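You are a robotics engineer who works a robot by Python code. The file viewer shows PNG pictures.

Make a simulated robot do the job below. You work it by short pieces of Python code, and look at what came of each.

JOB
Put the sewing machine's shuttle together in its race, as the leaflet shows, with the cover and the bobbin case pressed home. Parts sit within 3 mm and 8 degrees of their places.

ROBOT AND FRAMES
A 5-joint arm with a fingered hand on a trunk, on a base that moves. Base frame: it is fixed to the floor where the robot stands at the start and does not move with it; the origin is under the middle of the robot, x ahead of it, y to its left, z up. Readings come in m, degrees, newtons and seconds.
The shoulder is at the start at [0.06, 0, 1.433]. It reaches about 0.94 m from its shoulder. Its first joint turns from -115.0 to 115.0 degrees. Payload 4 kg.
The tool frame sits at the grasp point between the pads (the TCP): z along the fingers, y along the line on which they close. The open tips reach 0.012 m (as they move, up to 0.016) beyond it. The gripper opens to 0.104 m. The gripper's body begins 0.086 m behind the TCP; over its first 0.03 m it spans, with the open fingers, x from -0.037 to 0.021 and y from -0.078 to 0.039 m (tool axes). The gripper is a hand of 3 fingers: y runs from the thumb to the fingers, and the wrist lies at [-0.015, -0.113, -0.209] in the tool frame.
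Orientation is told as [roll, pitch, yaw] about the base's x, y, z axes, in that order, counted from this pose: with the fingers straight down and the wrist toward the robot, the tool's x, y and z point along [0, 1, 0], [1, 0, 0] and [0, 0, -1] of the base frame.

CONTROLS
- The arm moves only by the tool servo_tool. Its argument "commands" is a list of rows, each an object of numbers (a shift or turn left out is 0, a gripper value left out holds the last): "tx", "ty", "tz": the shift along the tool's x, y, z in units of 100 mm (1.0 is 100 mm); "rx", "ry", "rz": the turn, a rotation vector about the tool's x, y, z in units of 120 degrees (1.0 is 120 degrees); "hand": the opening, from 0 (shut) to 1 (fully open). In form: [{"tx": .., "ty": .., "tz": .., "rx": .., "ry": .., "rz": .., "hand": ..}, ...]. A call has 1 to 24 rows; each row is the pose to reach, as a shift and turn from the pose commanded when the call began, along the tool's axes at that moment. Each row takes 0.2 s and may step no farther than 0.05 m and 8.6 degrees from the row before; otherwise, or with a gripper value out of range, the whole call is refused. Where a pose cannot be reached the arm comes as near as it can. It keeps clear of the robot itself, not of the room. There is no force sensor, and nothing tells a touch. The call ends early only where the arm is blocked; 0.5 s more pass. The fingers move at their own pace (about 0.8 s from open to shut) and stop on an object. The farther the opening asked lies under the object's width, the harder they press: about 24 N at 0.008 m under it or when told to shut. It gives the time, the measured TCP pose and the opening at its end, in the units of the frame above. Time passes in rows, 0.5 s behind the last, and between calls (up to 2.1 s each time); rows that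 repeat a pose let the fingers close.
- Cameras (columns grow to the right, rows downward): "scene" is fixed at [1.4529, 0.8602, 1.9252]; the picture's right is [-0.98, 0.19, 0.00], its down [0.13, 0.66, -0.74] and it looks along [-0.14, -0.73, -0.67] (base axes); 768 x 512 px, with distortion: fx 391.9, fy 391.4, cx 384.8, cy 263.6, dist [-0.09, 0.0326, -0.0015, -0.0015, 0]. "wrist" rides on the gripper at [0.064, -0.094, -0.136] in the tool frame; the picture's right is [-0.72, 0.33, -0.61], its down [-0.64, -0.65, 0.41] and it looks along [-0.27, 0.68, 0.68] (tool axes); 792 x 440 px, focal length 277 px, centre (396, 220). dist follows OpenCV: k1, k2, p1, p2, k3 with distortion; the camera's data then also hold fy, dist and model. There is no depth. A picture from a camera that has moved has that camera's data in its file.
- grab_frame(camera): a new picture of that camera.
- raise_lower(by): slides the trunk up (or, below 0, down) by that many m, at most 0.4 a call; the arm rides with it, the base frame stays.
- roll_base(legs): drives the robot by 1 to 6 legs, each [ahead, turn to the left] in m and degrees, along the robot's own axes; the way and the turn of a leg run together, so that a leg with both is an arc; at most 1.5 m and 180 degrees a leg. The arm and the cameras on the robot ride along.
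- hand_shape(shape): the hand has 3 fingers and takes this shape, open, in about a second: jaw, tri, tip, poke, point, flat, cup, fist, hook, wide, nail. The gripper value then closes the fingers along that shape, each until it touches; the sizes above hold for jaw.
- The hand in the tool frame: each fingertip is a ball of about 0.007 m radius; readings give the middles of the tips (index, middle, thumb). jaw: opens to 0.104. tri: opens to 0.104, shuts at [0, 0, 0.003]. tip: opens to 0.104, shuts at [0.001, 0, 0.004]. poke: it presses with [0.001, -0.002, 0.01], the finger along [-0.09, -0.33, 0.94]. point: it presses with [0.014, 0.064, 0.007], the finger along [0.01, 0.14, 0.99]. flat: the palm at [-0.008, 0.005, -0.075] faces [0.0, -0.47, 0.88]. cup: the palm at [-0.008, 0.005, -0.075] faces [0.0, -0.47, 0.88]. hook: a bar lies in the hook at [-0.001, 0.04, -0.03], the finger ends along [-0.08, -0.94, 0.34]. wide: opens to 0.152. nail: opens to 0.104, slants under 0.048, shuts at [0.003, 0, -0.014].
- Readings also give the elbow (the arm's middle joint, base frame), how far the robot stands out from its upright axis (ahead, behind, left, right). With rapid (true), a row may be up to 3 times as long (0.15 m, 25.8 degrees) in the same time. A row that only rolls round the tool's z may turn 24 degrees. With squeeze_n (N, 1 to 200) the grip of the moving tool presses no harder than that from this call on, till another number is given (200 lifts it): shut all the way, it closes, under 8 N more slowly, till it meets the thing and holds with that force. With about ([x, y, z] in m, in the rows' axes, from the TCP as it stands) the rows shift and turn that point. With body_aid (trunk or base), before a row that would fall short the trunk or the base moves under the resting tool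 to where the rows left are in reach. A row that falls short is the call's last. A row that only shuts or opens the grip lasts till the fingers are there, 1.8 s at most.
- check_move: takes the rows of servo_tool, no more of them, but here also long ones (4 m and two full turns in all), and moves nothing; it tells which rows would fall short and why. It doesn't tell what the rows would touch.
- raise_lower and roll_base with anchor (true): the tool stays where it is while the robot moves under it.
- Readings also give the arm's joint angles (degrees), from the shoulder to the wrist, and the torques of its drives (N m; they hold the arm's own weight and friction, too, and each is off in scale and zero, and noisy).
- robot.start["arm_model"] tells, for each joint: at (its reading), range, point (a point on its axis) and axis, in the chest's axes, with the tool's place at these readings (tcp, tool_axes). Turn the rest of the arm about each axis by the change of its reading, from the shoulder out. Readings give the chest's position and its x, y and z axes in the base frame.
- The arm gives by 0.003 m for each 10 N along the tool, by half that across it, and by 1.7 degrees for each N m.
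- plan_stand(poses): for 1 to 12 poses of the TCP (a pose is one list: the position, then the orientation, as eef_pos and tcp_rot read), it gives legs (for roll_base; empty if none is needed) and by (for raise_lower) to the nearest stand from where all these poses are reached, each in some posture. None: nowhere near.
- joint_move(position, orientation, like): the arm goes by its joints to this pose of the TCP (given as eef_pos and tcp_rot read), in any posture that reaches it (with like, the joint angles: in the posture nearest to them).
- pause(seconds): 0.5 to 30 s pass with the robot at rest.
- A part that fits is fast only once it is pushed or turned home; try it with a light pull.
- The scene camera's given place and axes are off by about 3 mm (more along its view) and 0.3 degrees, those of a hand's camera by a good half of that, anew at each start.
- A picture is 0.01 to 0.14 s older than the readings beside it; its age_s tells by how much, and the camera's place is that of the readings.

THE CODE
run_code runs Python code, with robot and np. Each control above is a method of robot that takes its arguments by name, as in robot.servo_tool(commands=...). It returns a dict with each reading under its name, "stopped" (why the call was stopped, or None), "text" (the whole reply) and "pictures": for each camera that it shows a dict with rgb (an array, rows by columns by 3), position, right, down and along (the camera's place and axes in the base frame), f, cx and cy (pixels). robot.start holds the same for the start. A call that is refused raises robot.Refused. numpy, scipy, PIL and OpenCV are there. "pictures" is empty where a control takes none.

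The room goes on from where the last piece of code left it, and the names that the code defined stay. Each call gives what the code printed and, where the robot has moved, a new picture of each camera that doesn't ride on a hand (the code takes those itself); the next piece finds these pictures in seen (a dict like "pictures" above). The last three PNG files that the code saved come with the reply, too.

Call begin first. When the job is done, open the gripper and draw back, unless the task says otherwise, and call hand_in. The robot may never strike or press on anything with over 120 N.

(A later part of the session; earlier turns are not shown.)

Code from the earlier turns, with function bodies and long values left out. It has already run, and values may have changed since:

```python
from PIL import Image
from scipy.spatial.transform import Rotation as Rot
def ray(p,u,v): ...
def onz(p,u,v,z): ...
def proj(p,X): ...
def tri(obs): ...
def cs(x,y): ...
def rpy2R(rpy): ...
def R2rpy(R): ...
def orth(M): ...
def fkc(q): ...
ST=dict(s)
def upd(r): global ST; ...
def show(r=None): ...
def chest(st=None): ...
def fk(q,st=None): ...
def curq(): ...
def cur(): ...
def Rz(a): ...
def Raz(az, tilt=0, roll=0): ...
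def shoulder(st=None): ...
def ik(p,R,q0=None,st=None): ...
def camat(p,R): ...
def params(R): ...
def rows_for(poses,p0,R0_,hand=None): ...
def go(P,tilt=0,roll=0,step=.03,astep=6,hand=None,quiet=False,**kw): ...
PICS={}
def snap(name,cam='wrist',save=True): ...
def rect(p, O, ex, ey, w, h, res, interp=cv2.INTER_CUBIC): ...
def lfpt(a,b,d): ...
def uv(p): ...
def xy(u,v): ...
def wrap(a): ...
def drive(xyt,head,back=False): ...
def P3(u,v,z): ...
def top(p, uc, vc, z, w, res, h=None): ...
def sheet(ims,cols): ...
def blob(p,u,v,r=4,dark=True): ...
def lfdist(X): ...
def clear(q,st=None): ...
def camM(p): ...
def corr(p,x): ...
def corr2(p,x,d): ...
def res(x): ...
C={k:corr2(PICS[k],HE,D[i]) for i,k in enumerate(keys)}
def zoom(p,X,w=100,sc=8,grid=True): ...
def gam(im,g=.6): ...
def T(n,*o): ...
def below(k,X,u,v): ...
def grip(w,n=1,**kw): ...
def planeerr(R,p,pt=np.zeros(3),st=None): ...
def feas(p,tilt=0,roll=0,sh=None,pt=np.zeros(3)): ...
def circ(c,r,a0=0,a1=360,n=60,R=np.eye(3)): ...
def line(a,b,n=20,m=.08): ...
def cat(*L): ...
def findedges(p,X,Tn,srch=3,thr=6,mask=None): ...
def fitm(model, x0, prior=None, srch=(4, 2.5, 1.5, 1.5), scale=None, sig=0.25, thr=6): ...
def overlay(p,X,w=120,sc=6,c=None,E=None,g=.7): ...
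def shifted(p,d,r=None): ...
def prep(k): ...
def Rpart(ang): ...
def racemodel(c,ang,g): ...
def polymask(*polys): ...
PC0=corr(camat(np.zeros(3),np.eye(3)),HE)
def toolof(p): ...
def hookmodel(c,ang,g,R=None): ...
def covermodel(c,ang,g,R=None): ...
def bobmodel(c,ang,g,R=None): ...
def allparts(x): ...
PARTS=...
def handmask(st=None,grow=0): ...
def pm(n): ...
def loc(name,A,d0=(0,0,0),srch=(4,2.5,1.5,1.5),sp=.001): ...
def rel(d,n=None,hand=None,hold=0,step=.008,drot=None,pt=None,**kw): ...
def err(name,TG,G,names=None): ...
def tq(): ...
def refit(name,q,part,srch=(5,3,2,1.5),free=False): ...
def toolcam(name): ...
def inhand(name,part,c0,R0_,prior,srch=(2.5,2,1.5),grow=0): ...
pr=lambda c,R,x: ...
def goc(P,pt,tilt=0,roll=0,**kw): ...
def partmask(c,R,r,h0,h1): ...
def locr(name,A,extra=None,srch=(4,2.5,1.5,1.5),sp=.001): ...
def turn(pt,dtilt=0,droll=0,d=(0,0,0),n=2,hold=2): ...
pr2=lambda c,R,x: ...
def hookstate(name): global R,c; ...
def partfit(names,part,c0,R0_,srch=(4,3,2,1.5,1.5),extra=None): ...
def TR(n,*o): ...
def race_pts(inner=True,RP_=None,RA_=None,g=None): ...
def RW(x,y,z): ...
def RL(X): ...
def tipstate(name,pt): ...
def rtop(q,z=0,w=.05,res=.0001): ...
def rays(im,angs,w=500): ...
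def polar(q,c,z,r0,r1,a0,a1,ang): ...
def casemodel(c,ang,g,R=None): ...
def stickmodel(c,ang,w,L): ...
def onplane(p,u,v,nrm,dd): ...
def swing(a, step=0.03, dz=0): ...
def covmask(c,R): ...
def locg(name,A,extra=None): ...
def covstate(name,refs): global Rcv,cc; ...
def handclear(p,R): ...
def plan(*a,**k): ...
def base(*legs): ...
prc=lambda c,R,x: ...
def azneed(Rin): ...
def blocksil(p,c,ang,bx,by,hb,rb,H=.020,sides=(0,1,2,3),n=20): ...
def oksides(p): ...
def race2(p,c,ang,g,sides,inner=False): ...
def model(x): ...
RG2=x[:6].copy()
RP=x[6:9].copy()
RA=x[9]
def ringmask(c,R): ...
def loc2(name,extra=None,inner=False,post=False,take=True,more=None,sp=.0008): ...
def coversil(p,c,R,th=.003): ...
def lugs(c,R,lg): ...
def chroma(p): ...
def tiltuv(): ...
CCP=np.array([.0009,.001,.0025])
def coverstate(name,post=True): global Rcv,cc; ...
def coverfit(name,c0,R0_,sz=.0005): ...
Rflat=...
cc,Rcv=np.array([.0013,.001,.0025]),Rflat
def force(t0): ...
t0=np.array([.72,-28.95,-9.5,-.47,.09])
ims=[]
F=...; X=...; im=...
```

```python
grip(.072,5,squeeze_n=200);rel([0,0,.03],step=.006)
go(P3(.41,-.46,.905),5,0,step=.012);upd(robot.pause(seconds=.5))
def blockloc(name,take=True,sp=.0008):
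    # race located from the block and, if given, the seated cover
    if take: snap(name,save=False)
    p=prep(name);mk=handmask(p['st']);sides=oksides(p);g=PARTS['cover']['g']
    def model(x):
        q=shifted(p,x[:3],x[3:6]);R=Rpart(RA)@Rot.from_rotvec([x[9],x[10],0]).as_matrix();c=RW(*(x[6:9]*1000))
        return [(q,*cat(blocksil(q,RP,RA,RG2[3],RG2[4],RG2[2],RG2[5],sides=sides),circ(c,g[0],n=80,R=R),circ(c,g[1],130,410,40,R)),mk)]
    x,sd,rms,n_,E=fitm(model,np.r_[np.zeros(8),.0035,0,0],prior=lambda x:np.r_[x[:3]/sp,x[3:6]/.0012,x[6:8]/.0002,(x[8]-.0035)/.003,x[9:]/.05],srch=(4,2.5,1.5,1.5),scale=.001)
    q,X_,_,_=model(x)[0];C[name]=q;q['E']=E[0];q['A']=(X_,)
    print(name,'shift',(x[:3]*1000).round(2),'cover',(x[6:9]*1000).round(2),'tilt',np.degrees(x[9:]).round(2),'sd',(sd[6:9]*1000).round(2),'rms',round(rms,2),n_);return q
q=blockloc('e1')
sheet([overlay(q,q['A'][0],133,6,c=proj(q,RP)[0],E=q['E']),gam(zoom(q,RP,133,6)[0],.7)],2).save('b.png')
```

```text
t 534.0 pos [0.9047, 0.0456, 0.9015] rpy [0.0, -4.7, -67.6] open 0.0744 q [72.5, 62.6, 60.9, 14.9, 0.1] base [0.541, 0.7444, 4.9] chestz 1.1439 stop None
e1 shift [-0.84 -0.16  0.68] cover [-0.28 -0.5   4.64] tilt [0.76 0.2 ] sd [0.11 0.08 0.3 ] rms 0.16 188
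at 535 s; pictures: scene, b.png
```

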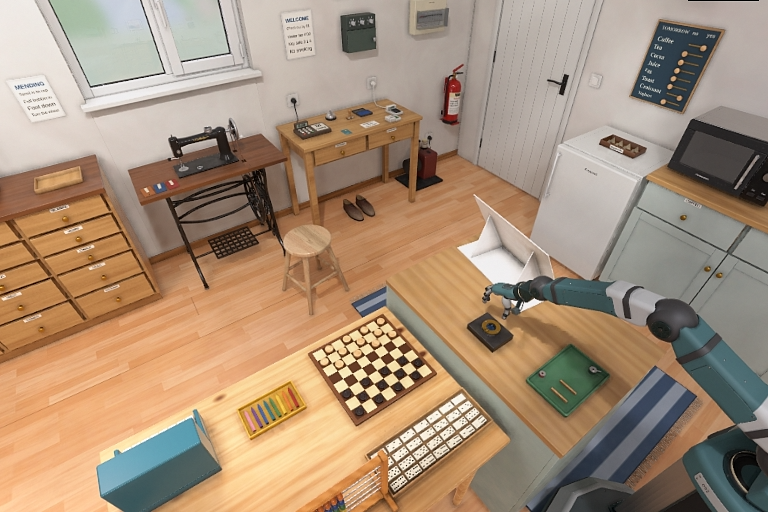

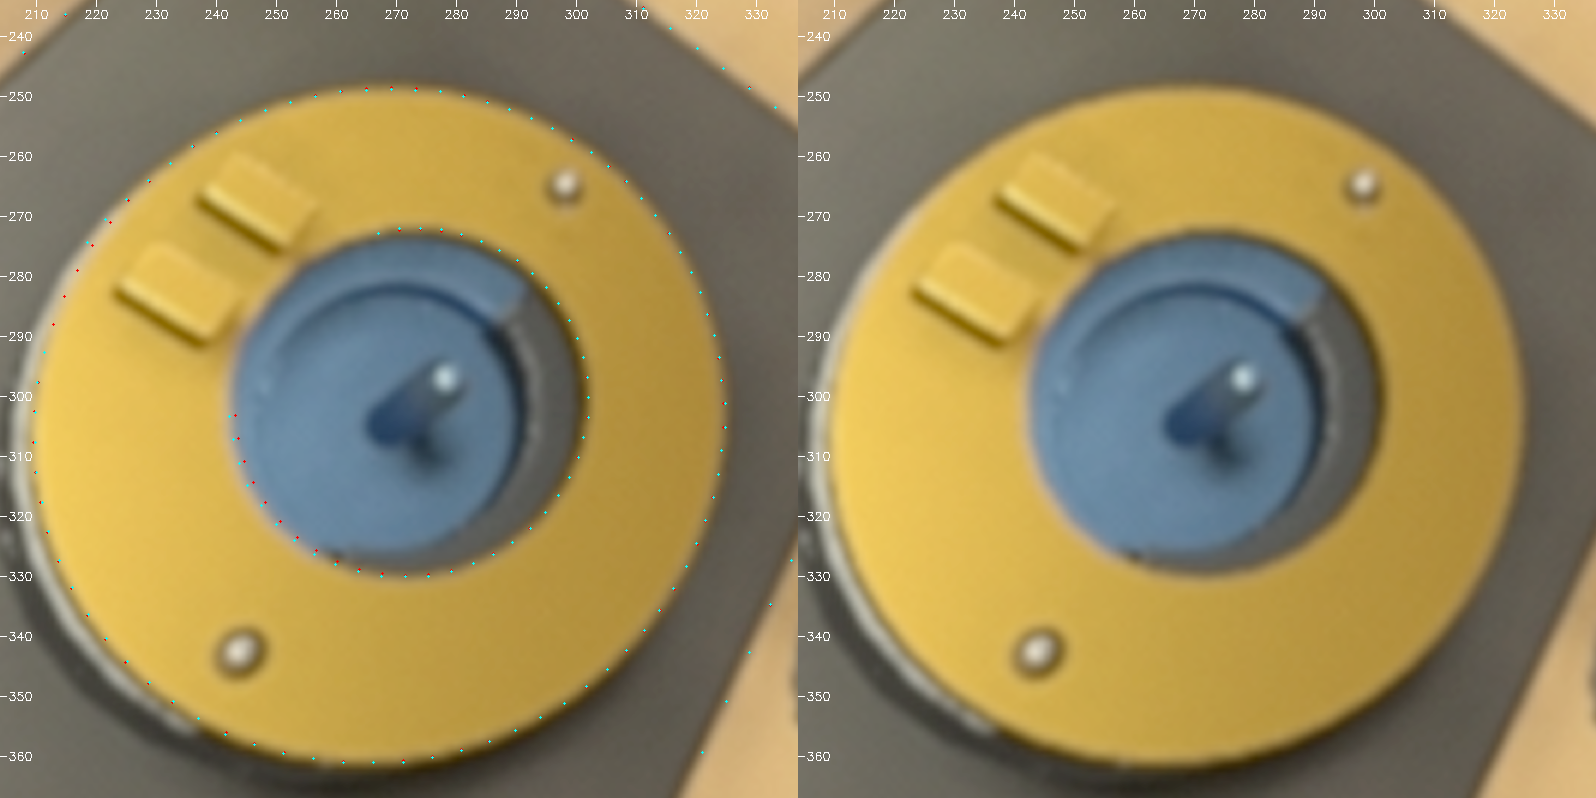

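```python
grip(.019,5);print(ST['fingertips'])
GP=np.array([0,0,.013])
goc(RW(0,0,20),GP,0,0,step=.01);upd(robot.pause(seconds=.5))
def pstate(name):
    q=blockloc(name);tp,tR=toolof(q);X=tp+tR@GP;F=Rpart(RA).T@force(t0);print('   tips at',RL(X).round(1),'F',F.round(1),'rpy',R2rpy(tR).round(1),ST['fingertips']);return X,q,F
t0=tq();X,q,F=pstate('p1')
rel(RW(0,0,7)-X,step=.004,hold=2);t0=tq();X,q,F=pstate('p1');ims=[gam(zoom(q,(375,280),133,6)[0],.7)]
rel(RW(0,0,4)-X,step=.002,hold=2);X,q,F=pstate('p2')
for i in range(3):
    rel([0,0,-.0015],hold=2);X,q,F=pstate('p3')
    if F[2]>25: break
ims.append(gam(zoom(q,(375,280),133,6)[0],.7));sheet(ims,2).save('a.png')
```

```text
[[0.0088, 0.0164, 0.0032], [-0.0082, 0.0168, 0.0043], [-0.0007, -0.0178, 0.0032]]
t 538.3 pos [0.9331, 0.0941, 0.8936] rpy [0.3, -0.6, -64.4] open 0.0208 q [69.1, 59.8, 66.7, 16.0, 0.4] base [0.541, 0.7444, 4.9] chestz 1.1439 stop None
p1 shift [0.02 0.41 0.71] cover [-0.16  0.07  4.38] tilt [ 0.44 -0.39] sd [0.18 0.14 0.34] rms 0.28 123
   tips at [-0.   3.  22.7] F [0. 0. 0.] rpy [  0.3  -0.5 -64.4] [[0.0088, 0.0164, 0.0032], [-0.0082, 0.0168, 0.0043], [-0.0007, -0.0178, 0.0032]]
p1 shift [1.02 0.94 1.21] cover [-0.04  0.13  4.16] tilt [ 0.34 -0.05] sd [0.19 0.13 0.33] rms 0.18 99
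   tips at [-0.8  0.   6.9] F [0. 0. 0.] rpy [  0.2  -0.4 -64.5] [[0.0088, 0.0164, 0.0032], [-0.0082, 0.0168, 0.0043], [-0.0007, -0.0178, 0.0032]]
p2 shift [0.77 0.42 0.76] cover [-0.13  0.1   4.45] tilt [ 0.07 -0.55] sd [0.18 0.13 0.32] rms 0.23 97
   tips at [0.3 0.4 4.7] F [ 0.1 -0.3 -0.5] rpy [  0.2  -0.4 -64.4] [[0.0088, 0.0164, 0.0032], [-0.0082, 0.0168, 0.0043], [-0.0007, -0.0178, 0.0032]]
p3 shift [-1.68  1.38  1.17] cover [0.07 0.22 4.21] tilt [ 0.22 -0.11] sd [0.19 0.13 0.34] rms 0.21 96
   tips at [ 0.3 -0.4  3.6] F [-0.2 -0.6  2.2] rpy [  0.2  -0.5 -64.5] [[0.0088, 0.0164, 0.0032], [-0.0082, 0.0168, 0.0043], [-0.0007, -0.0178, 0.0032]]
p3 shift [1.49 0.7  0.7 ] cover [-0.11  0.33  3.92] tilt [-0.32 -1.25] sd [0.18 0.13 0.35] rms 0.26 96
   tips at [-0.4  0.1  5. ] F [-2.5 -0.2  8.6] rpy [  0.2  -0.4 -64.5] [[0.0088, 0.0164, 0.0032], [-0.0082, 0.0168, 0.0043], [-0.0007, -0.0178, 0.0032]]
p3 shift [1.5  0.7  0.72] cover [-0.1   0.34  3.95] tilt [-0.45 -1.43] sd [0.18 0.14 0.35] rms 0.28 98
   tips at [-0.4  0.5  4.9] F [-3.7 -0.1 11.3] rpy [  0.2  -0.3 -64.5] [[0.0088, 0.0164, 0.0032], [-0.0082, 0.0168, 0.0043], [-0.0007, -0.0178, 0.0032]]
at 543 s; pictures: scene, a.png
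```

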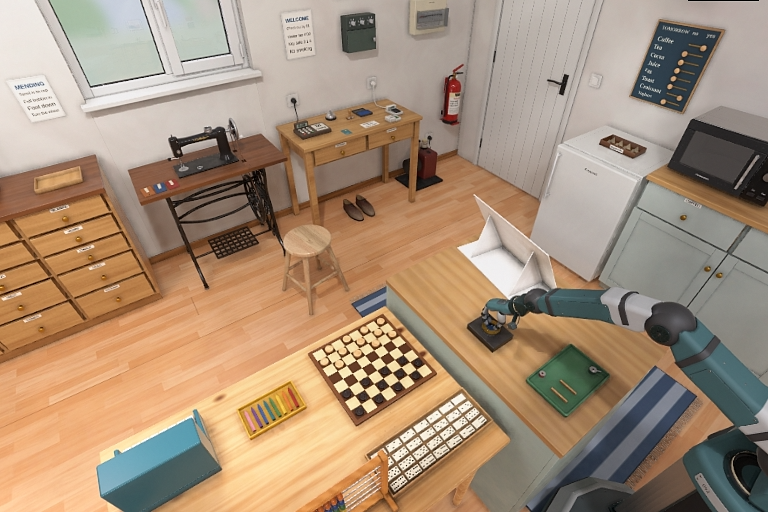

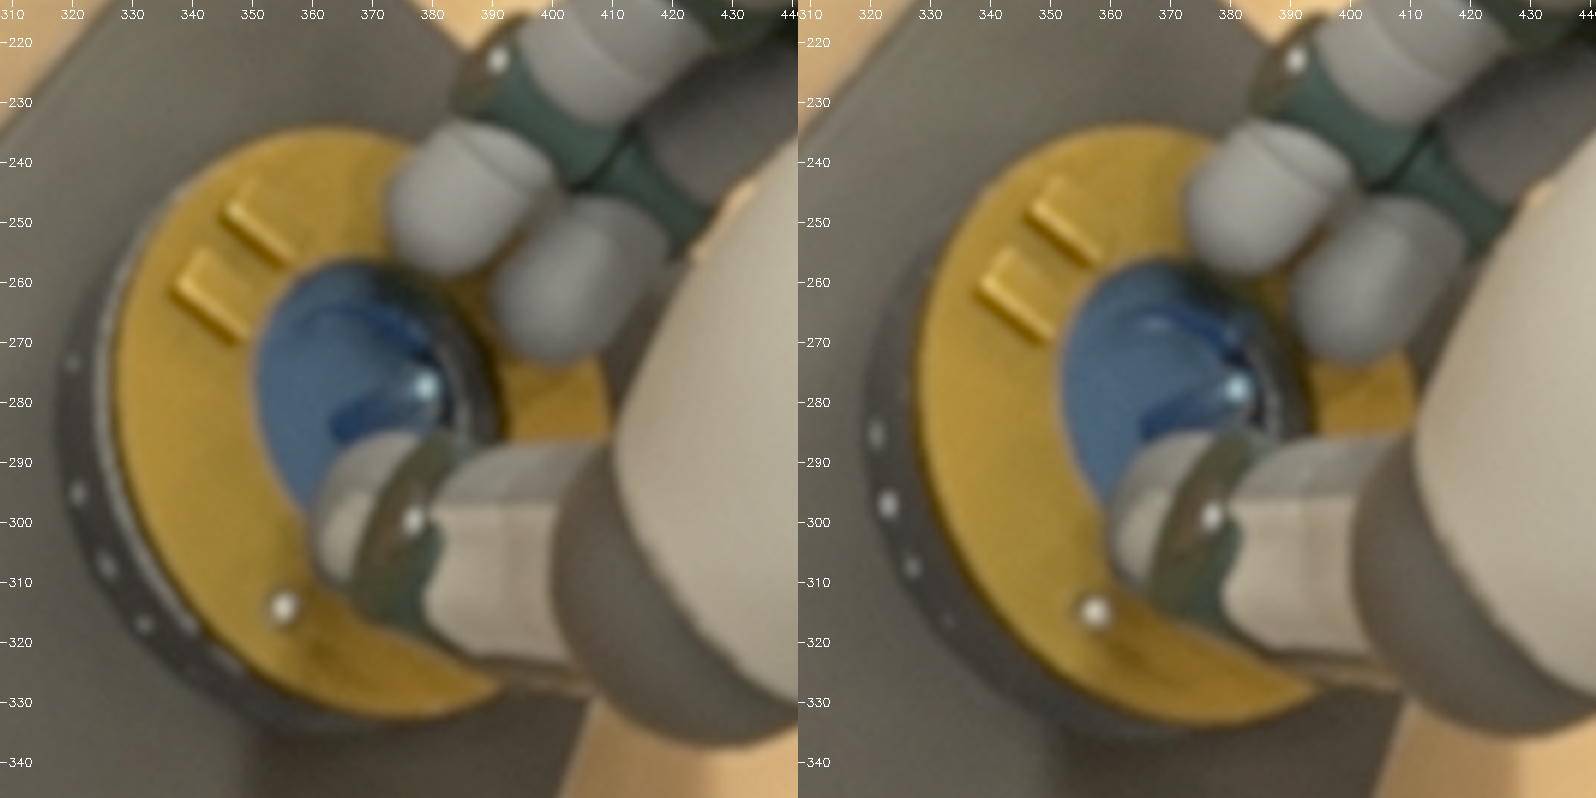

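```python
import inspect
print(ST.keys())
print(t0)
print(force(t0))
```

```text
dict_keys(['stopped', 'text', 'time', 'eef_pos', 'tcp_rot', 'opening', 'shape', 'fingertips', 'joint angles', 'joint torques', 'elbow', "joints allow a turn about the tool's z of", 'trunk travel left (down, up)', 'robot x, y, heading', 'stands out', 'chest position', 'chest axes', 'pictures'])
[  0.78 -27.6   -9.58  -0.42   0.08]
[-1.5436  3.3099 11.3428]
at 543 s; pictures: none, as the robot has not moved
```

```python
for k in range(3):
    rel([0,0,-.0015],hold=2); X,q,F=pstate('cp%d'%k)
    if F[2]>27: break
```

```text
cp0 shift [1.57 0.8  0.57] cover [-0.1   0.33  3.88] tilt [-0.4  -1.51] sd [0.18 0.14 0.35] rms 0.28 96
   tips at [0.  0.4 4.4] F [-4.8 -0.3 15.2] rpy [  0.2  -0.3 -64.5] [[0.0088, 0.0164, 0.0032], [-0.0082, 0.0168, 0.0043], [-0.0004, -0.0177, 0.0027]]
cp1 shift [1.52 0.77 0.77] cover [-0.11  0.34  3.98] tilt [-0.68 -1.48] sd [0.18 0.14 0.36] rms 0.31 97
   tips at [-0.1  0.4  4.8] F [-6.5 -0.3 17.4] rpy [  0.2  -0.3 -64.5] [[0.0085, 0.0163, 0.0028], [-0.0092, 0.0156, 0.0034], [-0.0004, -0.0177, 0.0027]]
cp2 shift [-0.53  0.29  1.48] cover [-0.05  0.44  4.1 ] tilt [-0.65 -1.04] sd [0.18 0.13 0.34] rms 0.3 97
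   tips at [0.4 0.8 4.5] F [-7.5 -1.  20.4] rpy [  0.2  -0.3 -64.5] [[0.0085, 0.0163, 0.0028], [-0.0092, 0.0156, 0.0034], [-0.0004, -0.0177, 0.0027]]
at 546 s; pictures: scene
```

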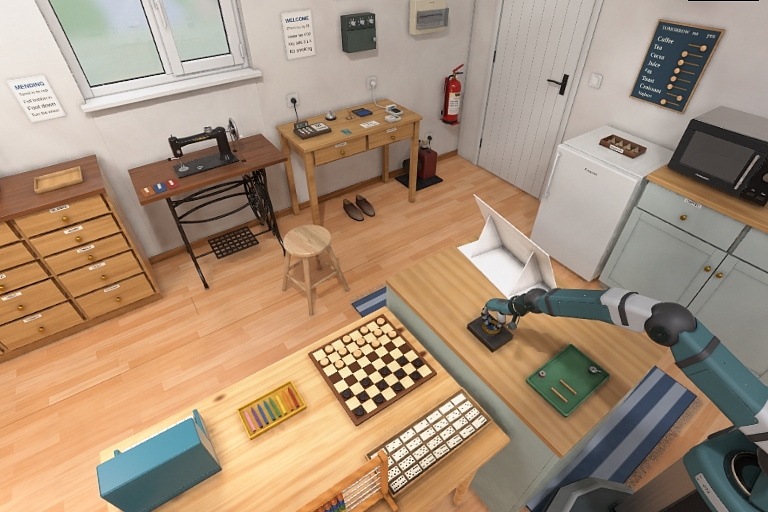

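```python
ims=[]
for n in ('cp0','cp1','cp2'):
    q=C[n];ims.append(overlay(q,q['A'][0],w=200,sc=3,c=proj(q,RW(0,0,0))[0],E=q['E']))
    print(n,PICS[n]['st']['eef_pos'],PICS[n]['st']['joint angles'],PICS[n]['st']['joint torques'])
for n in ('cp0','cp1','cp2'):
    q=C[n];ims.append(gam(zoom(q,RW(0,0,0),w=120,sc=5)[0],.7))
sheet(ims,3).save('o.png')
```

```text
cp0 [0.9304, 0.0912, 0.8746] [69.2, 62.2, 0.0, 65.4, 0.0, 15.1, 0.3] [0.74, -18.52, -0.59, -4.13, -0.02, 0.27, -0.03]
cp1 [0.9303, 0.0914, 0.8748] [69.2, 62.2, 0.0, 65.4, 0.0, 15.2, 0.3] [0.8, -17.31, -0.65, -3.97, -0.02, 0.16, -0.02]
cp2 [0.932, 0.0929, 0.8754] [69.2, 62.3, 0.0, 65.2, 0.0, 15.2, 0.3] [0.36, -15.32, -0.68, -3.22, -0.02, 0.28, -0.02]
at 546 s; pictures: o.png
```

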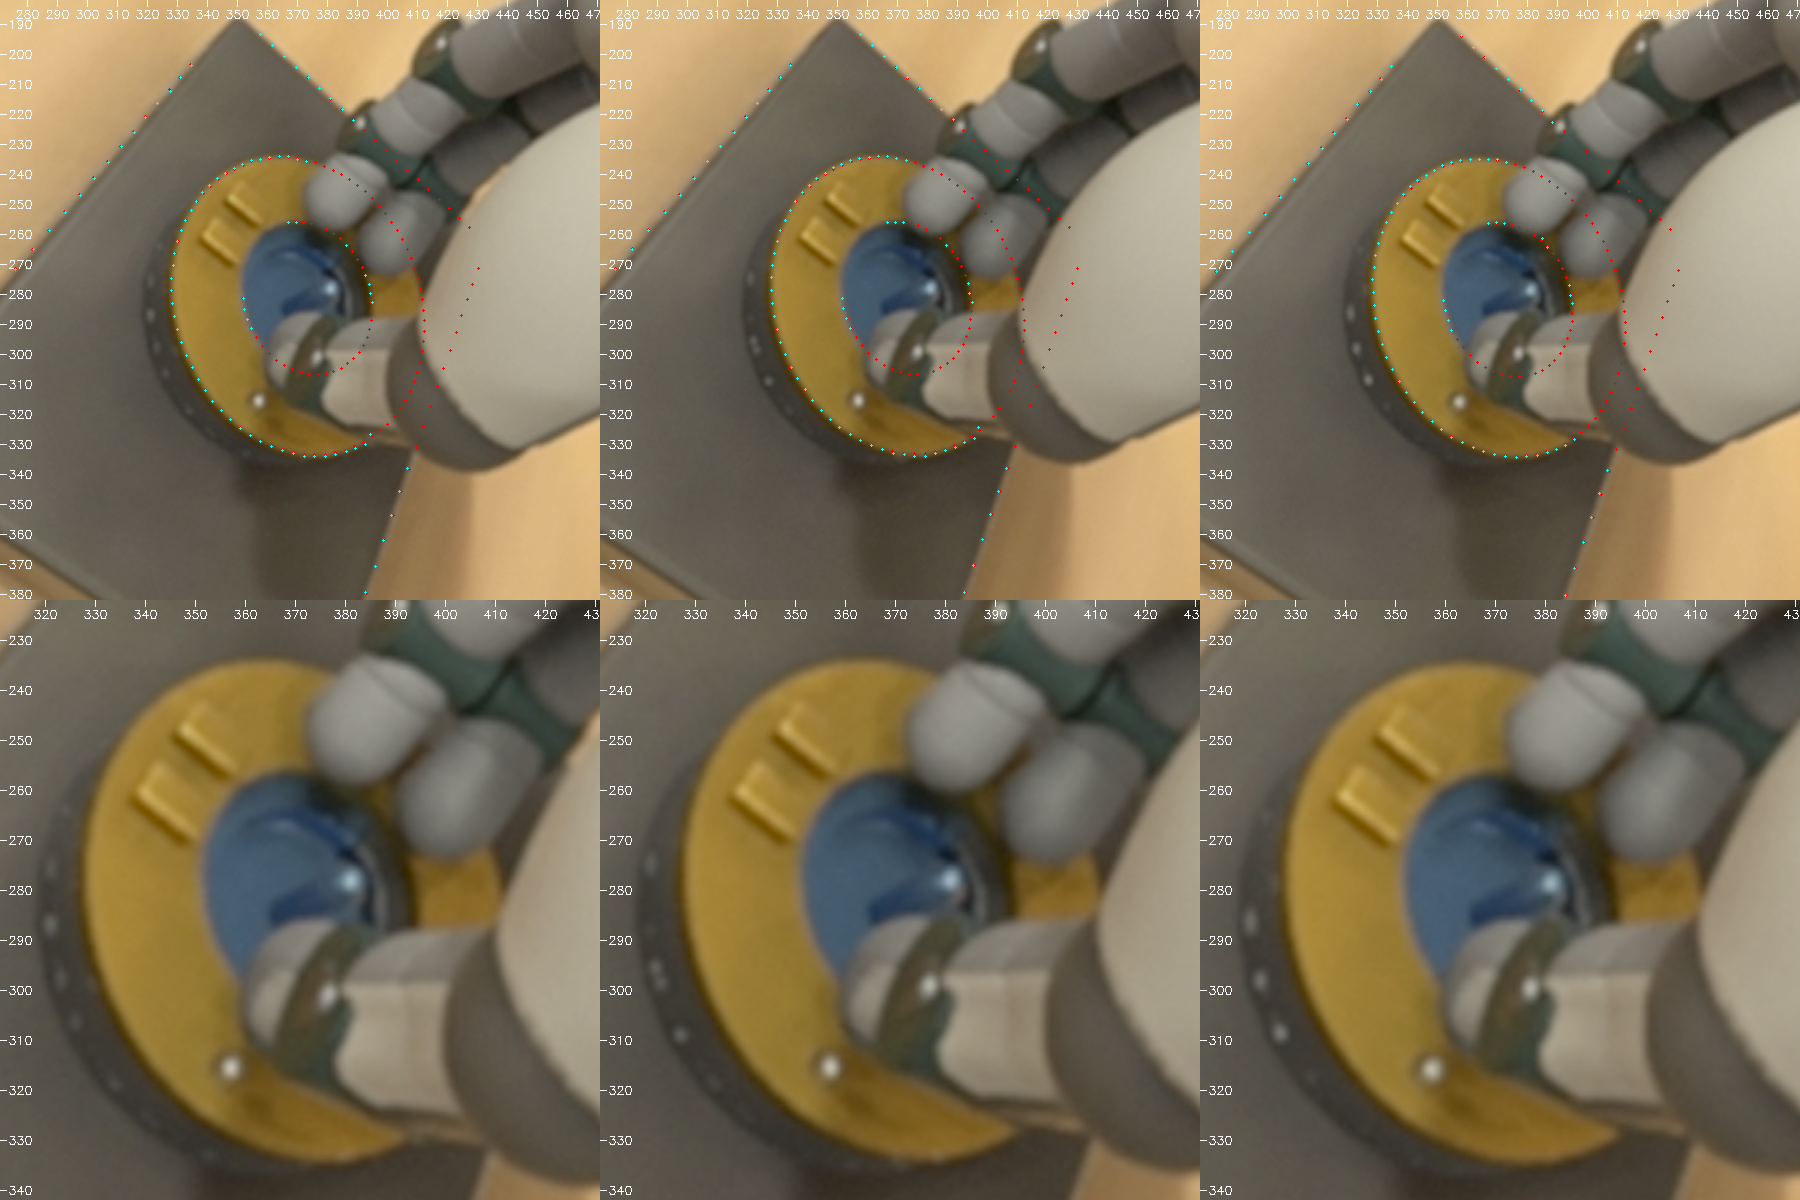

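```python
ex=Rpart(RA)[:,0]
for k in range(3,6):
    rel(np.array([0,0,-.0015])-ex*.0005,hold=2); X,q,F=pstate('cp%d'%k)
    if F[2]>27: break
rel([0,0,.012],step=.003,hold=1); print(force(t0).round(1))
rel([0,0,.02],step=.008,hold=1)
go(P3(.41,-.46,.905),5,0)
q=blockloc('cq0')
ims=[overlay(q,q['A'][0],w=200,sc=4,c=proj(q,RW(0,0,0))[0],E=q['E']),gam(zoom(q,RW(0,0,0),w=100,sc=8)[0],.7)]
sheet(ims,2).save('o.png')
print(list(C.keys())[-25:])
```

```text
cp3 shift [-0.54  0.44  1.37] cover [-0.05  0.42  3.96] tilt [-0.54 -1.24] sd [0.18 0.14 0.35] rms 0.3 97
   tips at [-0.2  0.6  4.6] F [-7.7 -1.1 22. ] rpy [  0.2  -0.3 -64.5] [[0.0085, 0.0163, 0.0028], [-0.0092, 0.0156, 0.0034], [0.0002, -0.0173, 0.0035]]
cp4 shift [0.73 0.27 0.96] cover [-0.08  0.34  3.77] tilt [-0.29 -1.56] sd [0.18 0.13 0.34] rms 0.26 96
   tips at [-0.8  0.3  4.8] F [-10.2  -1.4  27. ] rpy [  0.2  -0.2 -64.5] [[0.0085, 0.0163, 0.0028], [-0.0092, 0.0156, 0.0034], [0.0002, -0.0173, 0.0035]]
cp5 shift [ 1.36 -0.22  1.44] cover [-0.11  0.34  3.91] tilt [-0.45 -1.36] sd [0.18 0.13 0.33] rms 0.27 95
   tips at [-1.2  0.3  4.2] F [-9.7 -2.  29.1] rpy [  0.2  -0.4 -64.4] [[0.0085, 0.0163, 0.0028], [-0.009, 0.0166, 0.0041], [0.0002, -0.0173, 0.0035]]
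[-0.2  0.4  4.1]
t 551.6 pos [0.905, 0.0485, 0.9055] rpy [0.0, -5.0, -67.5] open 0.0205 q [72.4, 61.7, 62.2, 14.2, 0.0] base [0.541, 0.7444, 4.9] chestz 1.1436 stop None
cq0 shift [0.48 2.07 0.71] cover [-0.09  0.02  4.26] tilt [ 0.22 -0.31] sd [0.15 0.08 0.29] rms 0.13 179
['a9', 'a10', 'a11', 'b1', 'b2', 'd1', 'd2', 'd4', 'd5', 'd6', 'd7', 'd8', 'd9', 'd10', 'e1', 'p1', 'p2', 'p3', 'cp0', 'cp1', 'cp2', 'cp3', 'cp4', 'cp5', 'cq0']
at 552 s; pictures: scene, o.png
```

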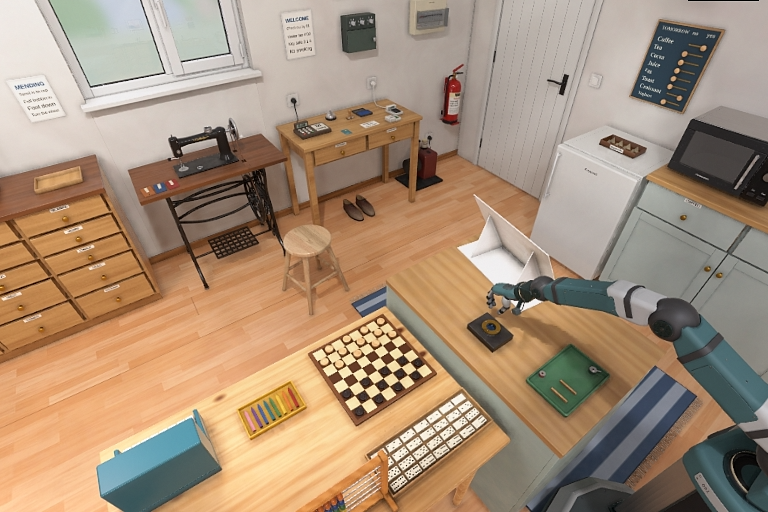

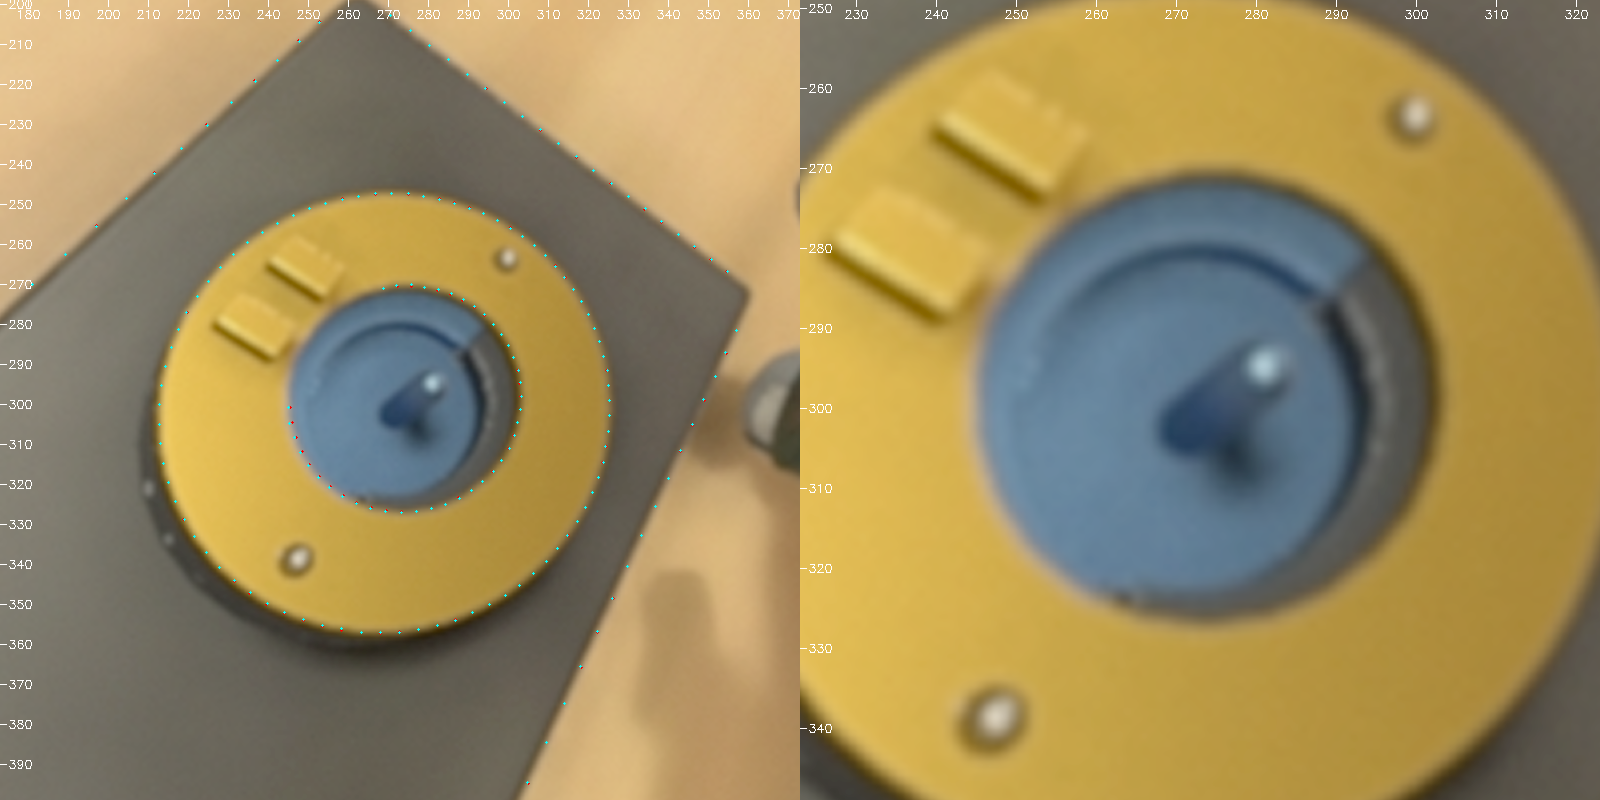

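```python
print(RG2, PARTS['cover']['g'])
for n in ('d9','d10','e1','p1','p2','p3','cq0'):
    print(n,PICS[n]['st']['eef_pos'],PICS[n]['st']['tcp_rot'])
ims=[gam(zoom(C[n],RW(0,0,0),w=150,sc=6)[0],.7) for n in ('e1','cq0')]
sheet(ims,2).save('o.png')
```

```text
[0.0324 0.0211 0.0119 0.065  0.05   0.002 ] [0.0322 0.0167 0.0265 0.0017]
d9 [0.9283, 0.0926, 0.8675] [0.7, 0.0, -65.4]
d10 [0.9292, 0.0925, 0.8648] [0.7, -0.1, -65.4]
e1 [0.9047, 0.0457, 0.9018] [-0.1, -4.7, -67.5]
p1 [0.9295, 0.0925, 0.8784] [0.2, -0.5, -64.5]
p2 [0.9312, 0.0919, 0.8746] [0.3, -0.5, -64.5]
p3 [0.9303, 0.0918, 0.8749] [0.3, -0.5, -64.5]
cq0 [0.905, 0.0485, 0.9055] [0.0, -5.0, -67.5]
at 552 s; pictures: o.png
```

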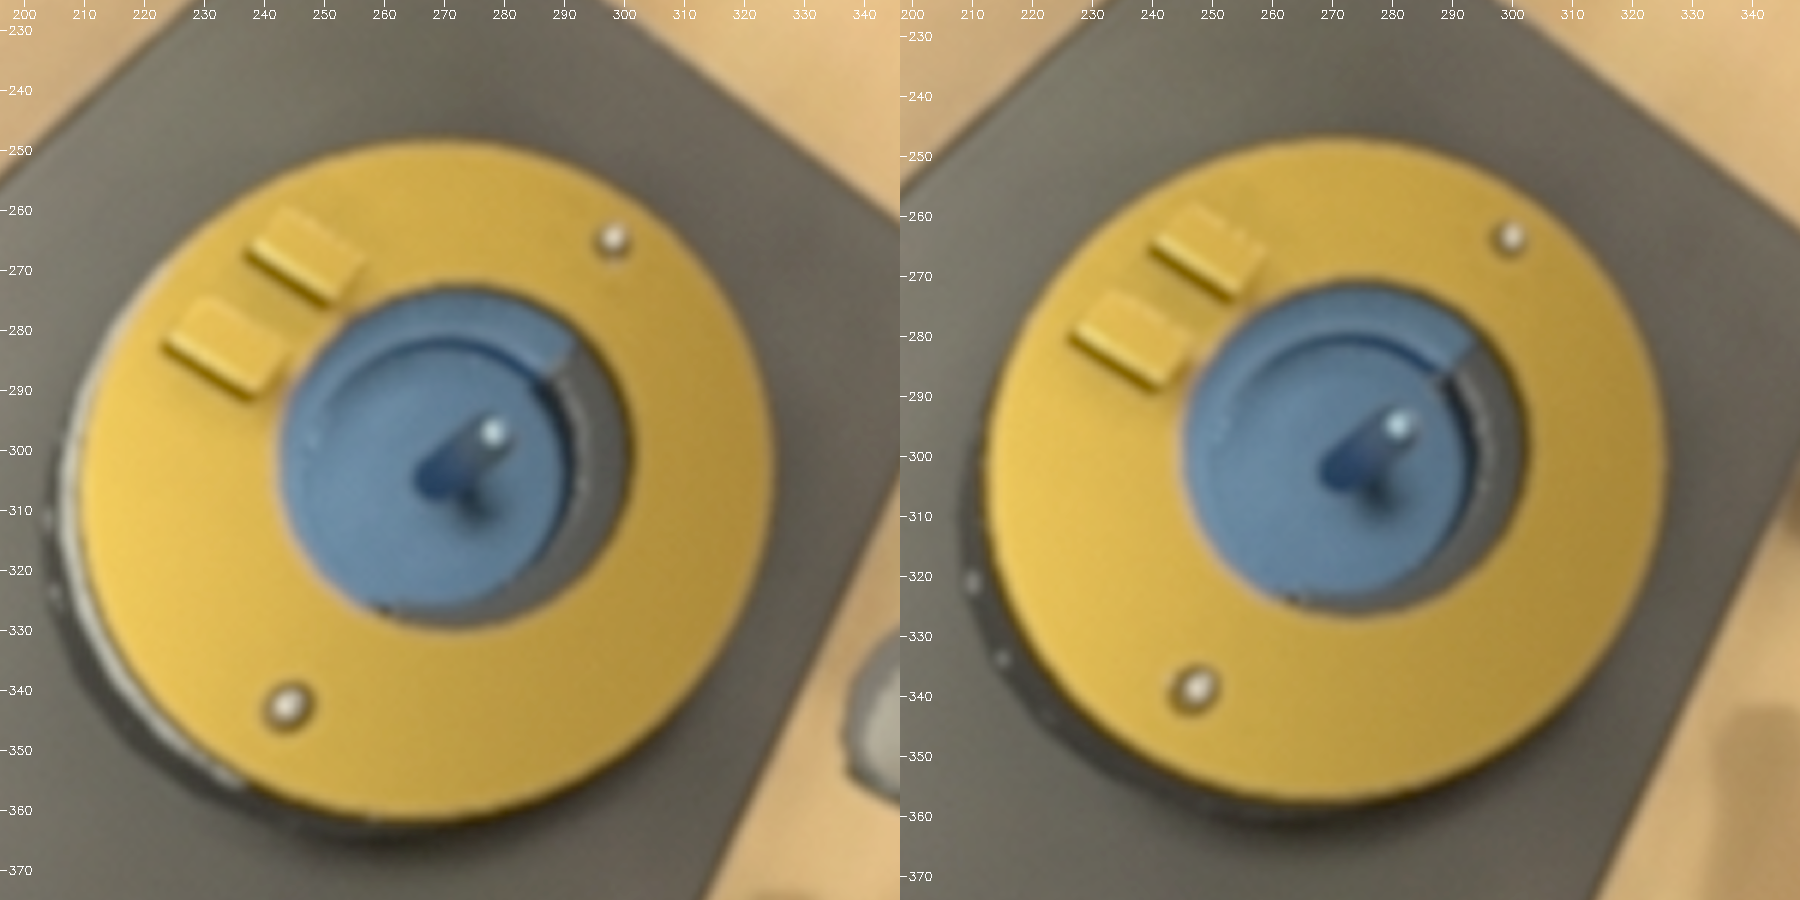

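```python
print(PC0)
print(shoulder(), uv(shoulder()))
for tilt in (15,25,35,45):
  for (u,v,z) in [(.40,-.45,.89),(.40,-.47,.89),(.40,-.50,.89)]:
    P=P3(u,v,z);R,az=feas(P,tilt,0);cam=P+R@np.array([.064,-.094,-.136]);w=P+R@np.array([-.015,-.113,-.209])
    d=RW(0,0,2)-cam;dl=R.T@d;x=dl@[-.72,.33,-.61];y=dl@[-.64,-.65,.41];zz=dl@[-.27,.68,.68]
    print(tilt,(u,v,z),'cam',RL(cam).round(),'wrist z',w[2].round(3),'px',round(396+277*x/zz),round(220+277*y/zz),'dist',np.linalg.norm(d).round(3),'el',np.degrees(np.arcsin(-d[2]/np.linalg.norm(d))).round(),ik(P,R))
```

```text
{'position': array([ 0.0645, -0.0931, -0.1338]), 'right': array([-0.7208,  0.3226, -0.6135]), 'down': array([-0.6376, -0.6556,  0.4045]), 'along': array([-0.2717,  0.6827,  0.6783]), 'f': np.float64(276.72718506129826), 'cx': 395.5, 'cy': 219.5}
[0.5985 0.7476 1.1376] [0.4183 0.3033]
15 (0.4, -0.45, 0.89) cam [-103.   15.  139.] wrist z 1.063 px 277 276 dist 0.172 el 53.0 (array([73.1789, 58.5376, 75.5883, -6.1361, -0.0241]), np.float64(0.0022192448947704253), np.float64(0.004235515687138336))
15 (0.4, -0.47, 0.89) cam [-83.  15. 139.] wrist z 1.063 px 258 304 dist 0.161 el 58.0 (array([73.1131, 61.6556, 69.0707, -2.7365, -0.0241]), np.float64(0.0021348022995846916), np.float64(0.004179334088044057))
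15 (0.4, -0.5, 0.89) cam [-54.  16. 139.] wrist z 1.063 px 219 361 dist 0.148 el 68.0 (array([73.0207, 67.1566, 57.721 ,  3.1122, -0.024 ]), np.float64(0.0020180373077463296), np.float64(0.0040996140491670555))
25 (0.4, -0.45, 0.89) cam [-120.   16.  115.] wrist z 1.032 px 277 278 dist 0.166 el 43.0 (array([ 73.1789,  58.5292,  82.2694, -22.8089,  -0.0217]), np.float64(0.0026682523024452007), np.float64(0.004515582792053114))
25 (0.4, -0.47, 0.89) cam [-100.   16.  115.] wrist z 1.032 px 260 304 dist 0.152 el 48.0 (array([ 73.1132,  61.1866,  76.4198, -19.6166,  -0.0217]), np.float64(0.0025651992966123595), np.float64(0.004453753848680011))
25 (0.4, -0.5, 0.89) cam [-70.  16. 115.] wrist z 1.032 px 224 361 dist 0.134 el 58.0 (array([ 73.0208,  65.7446,  66.5952, -14.35  ,  -0.0216]), np.float64(0.0024227389196790454), np.float64(0.004365900970829937))
35 (0.4, -0.45, 0.89) cam [-132.   16.   89.] wrist z 0.996 px 277 279 dist 0.159 el 33.0 (array([ 73.179 ,  60.5702,  86.024 , -38.6045,  -0.0201]), np.float64(0.003025733134930737), np.float64(0.004719695611919949))
35 (0.4, -0.47, 0.89) cam [-112.   16.   89.] wrist z 0.996 px 264 302 dist 0.143 el 38.0 (array([ 73.1133,  62.8988,  80.5431, -35.452 ,  -0.02  ]), np.float64(0.0029075627899794857), np.float64(0.004653810933092777))
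35 (0.4, -0.5, 0.89) cam [-83.  16.  89.] wrist z 0.996 px 235 353 dist 0.121 el 46.0 (array([ 73.0208,  66.8778,  71.4734, -30.3614,  -0.02  ]), np.float64(0.0027442407058387436), np.float64(0.004560098678553621))
45 (0.4, -0.45, 0.89) cam [-140.   16.   62.] wrist z 0.958 px 279 278 dist 0.153 el 23.0 (array([ 73.179 ,  64.3436,  86.9557, -53.3095,  -0.0189]), np.float64(0.0032597307173104087), np.float64(0.004845633396676635))
45 (0.4, -0.47, 0.89) cam [-120.   16.   62.] wrist z 0.958 px 271 296 dist 0.135 el 26.0 (array([ 73.1133,  66.4333,  81.6582, -50.1017,  -0.0189]), np.float64(0.0031312359803589086), np.float64(0.0047771214895376704))
45 (0.4, -0.5, 0.89) cam [-90.  17.  62.] wrist z 0.958 px 253 338 dist 0.109 el 33.0 (array([ 73.0208,  70.0402,  72.9235, -44.9739,  -0.0189]), np.float64(0.002953707473279542), np.float64(0.004679618781982476))
at 552 s; pictures: none, as the robot has not moved
```

```python
go(P3(.40,-.47,.91),25,0)
go(P3(.395,-.48,.895),50,0)
q=blockloc('side0')
Image.fromarray(PICS['side0']['rgb']).save('f.png')
ims=[gam(zoom(q,RW(0,0,0),w=200,sc=8)[0],.7)]
sheet(ims,1).save('o.png')
```

```text
t 552.7 pos [0.8989, 0.0358, 0.9096] rpy [0.0, -25.0, -68.2] open 0.0204 q [73.1, 59.3, 77.4, -18.7, 0.0] base [0.541, 0.7444, 4.9] chestz 1.1436 stop None
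t 554.0 pos [0.8997, 0.0234, 0.8952] rpy [-0.2, -49.9, -68.2] open 0.0204 q [73.4, 69.9, 78.2, -55.1, -0.1] base [0.541, 0.7444, 4.9] chestz 1.1436 stop None
side0 shift [-0.23 -0.23 -0.97] cover [-0.02 -0.11  2.56] tilt [-1.42 -2.74] sd [0.19 0.09 0.14] rms 0.35 92
at 554 s; pictures: scene, f.png, o.png
```

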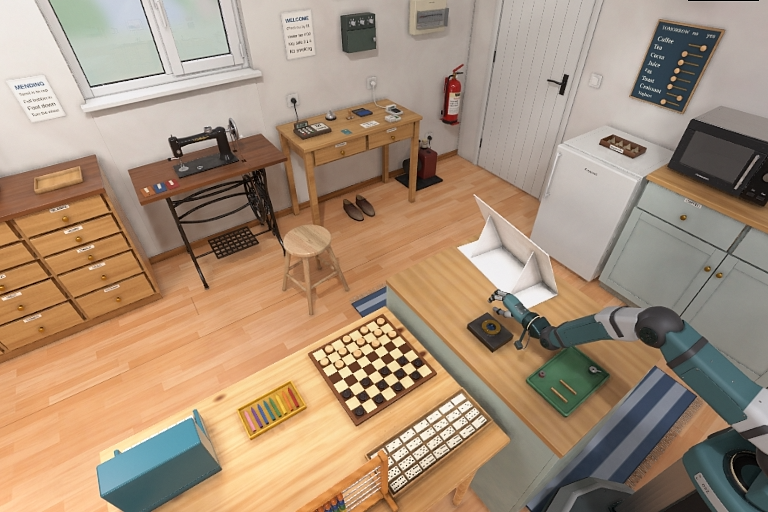

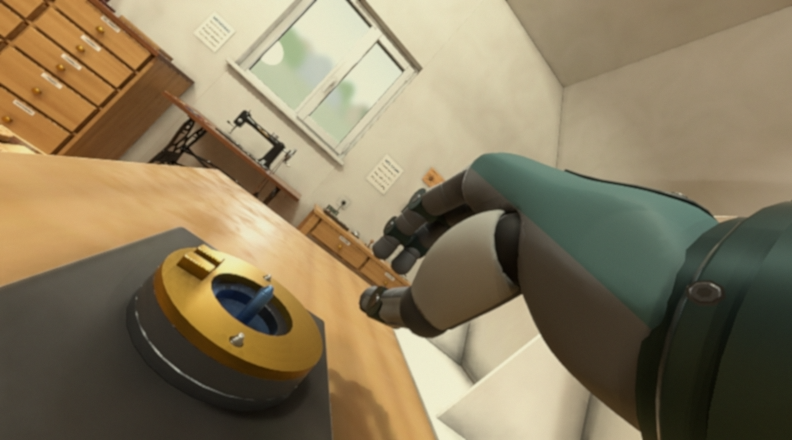

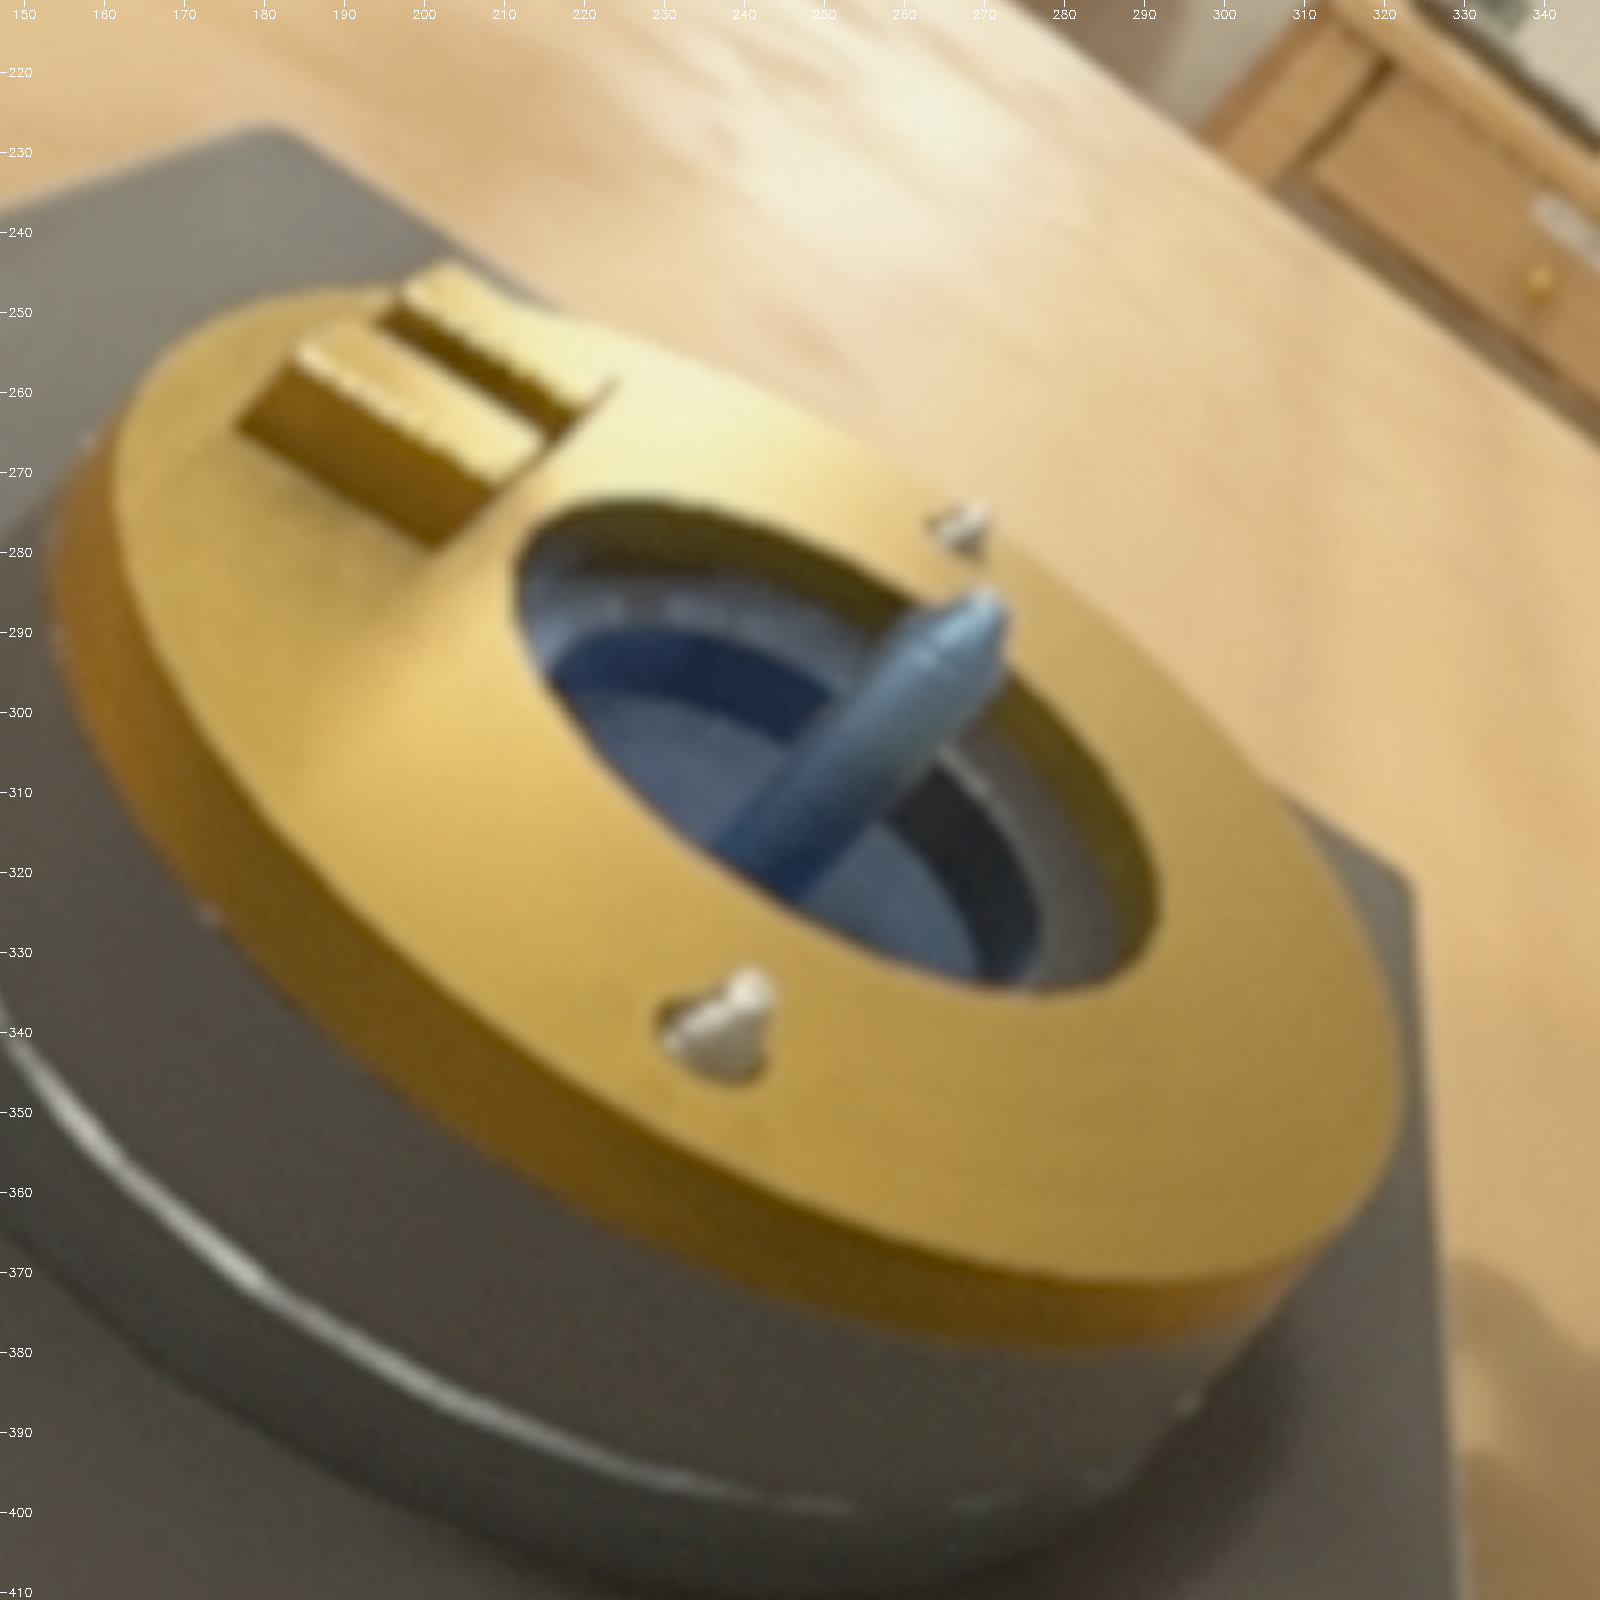

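```python
go(P3(.40,-.45,.93),25,0)
go(P3(.40,-.25,.92),20,0)
go(P3(.395,-.25,.88),20,0)
snap('bv0')
go(P3(.40,-.235,.875),0,0)
snap('bv1')
B=PARTS['bob']; print(B)
ims=[gam(zoom(PICS[n],P3(.437,-.2085,.83),w=120,sc=7)[0],.7) for n in ('bv0','bv1')]
sheet(ims,2).save('o.png')
```

```text
t 555.2 pos [0.8924, 0.0551, 0.9295] rpy [0.2, -25.3, -68.4] open 0.0204 q [73.1, 54.3, 84.2, -20.7, 0.2] base [0.541, 0.7444, 4.9] chestz 1.1435 stop None
t 557.4 pos [0.8104, 0.2349, 0.9213] rpy [0.1, -19.7, -69.2] open 0.0204 q [74.0, 34.6, 125.9, -37.3, 0.1] base [0.541, 0.7444, 4.9] chestz 1.1436 stop None
t 558.2 pos [0.8062, 0.2346, 0.8799] rpy [0.1, -19.8, -69.7] open 0.0204 q [74.5, 41.5, 124.5, -42.8, 0.1] base [0.541, 0.7444, 4.9] chestz 1.1436 stop None
t 559.2 pos [0.8021, 0.2499, 0.8742] rpy [-0.1, -0.2, -69.5] open 0.0204 q [74.3, 38.0, 116.7, -11.8, 0.1] base [0.541, 0.7444, 4.9] chestz 1.1436 stop None
{'g': array([0.0105, 0.0022]), 'c': array([0.8261, 0.2888, 0.8364]), 'a': 0, 'm': <function bobmodel at 0x7efd87bce980>}
at 559 s; pictures: scene, bv0.png, bv1.png, o.png
```

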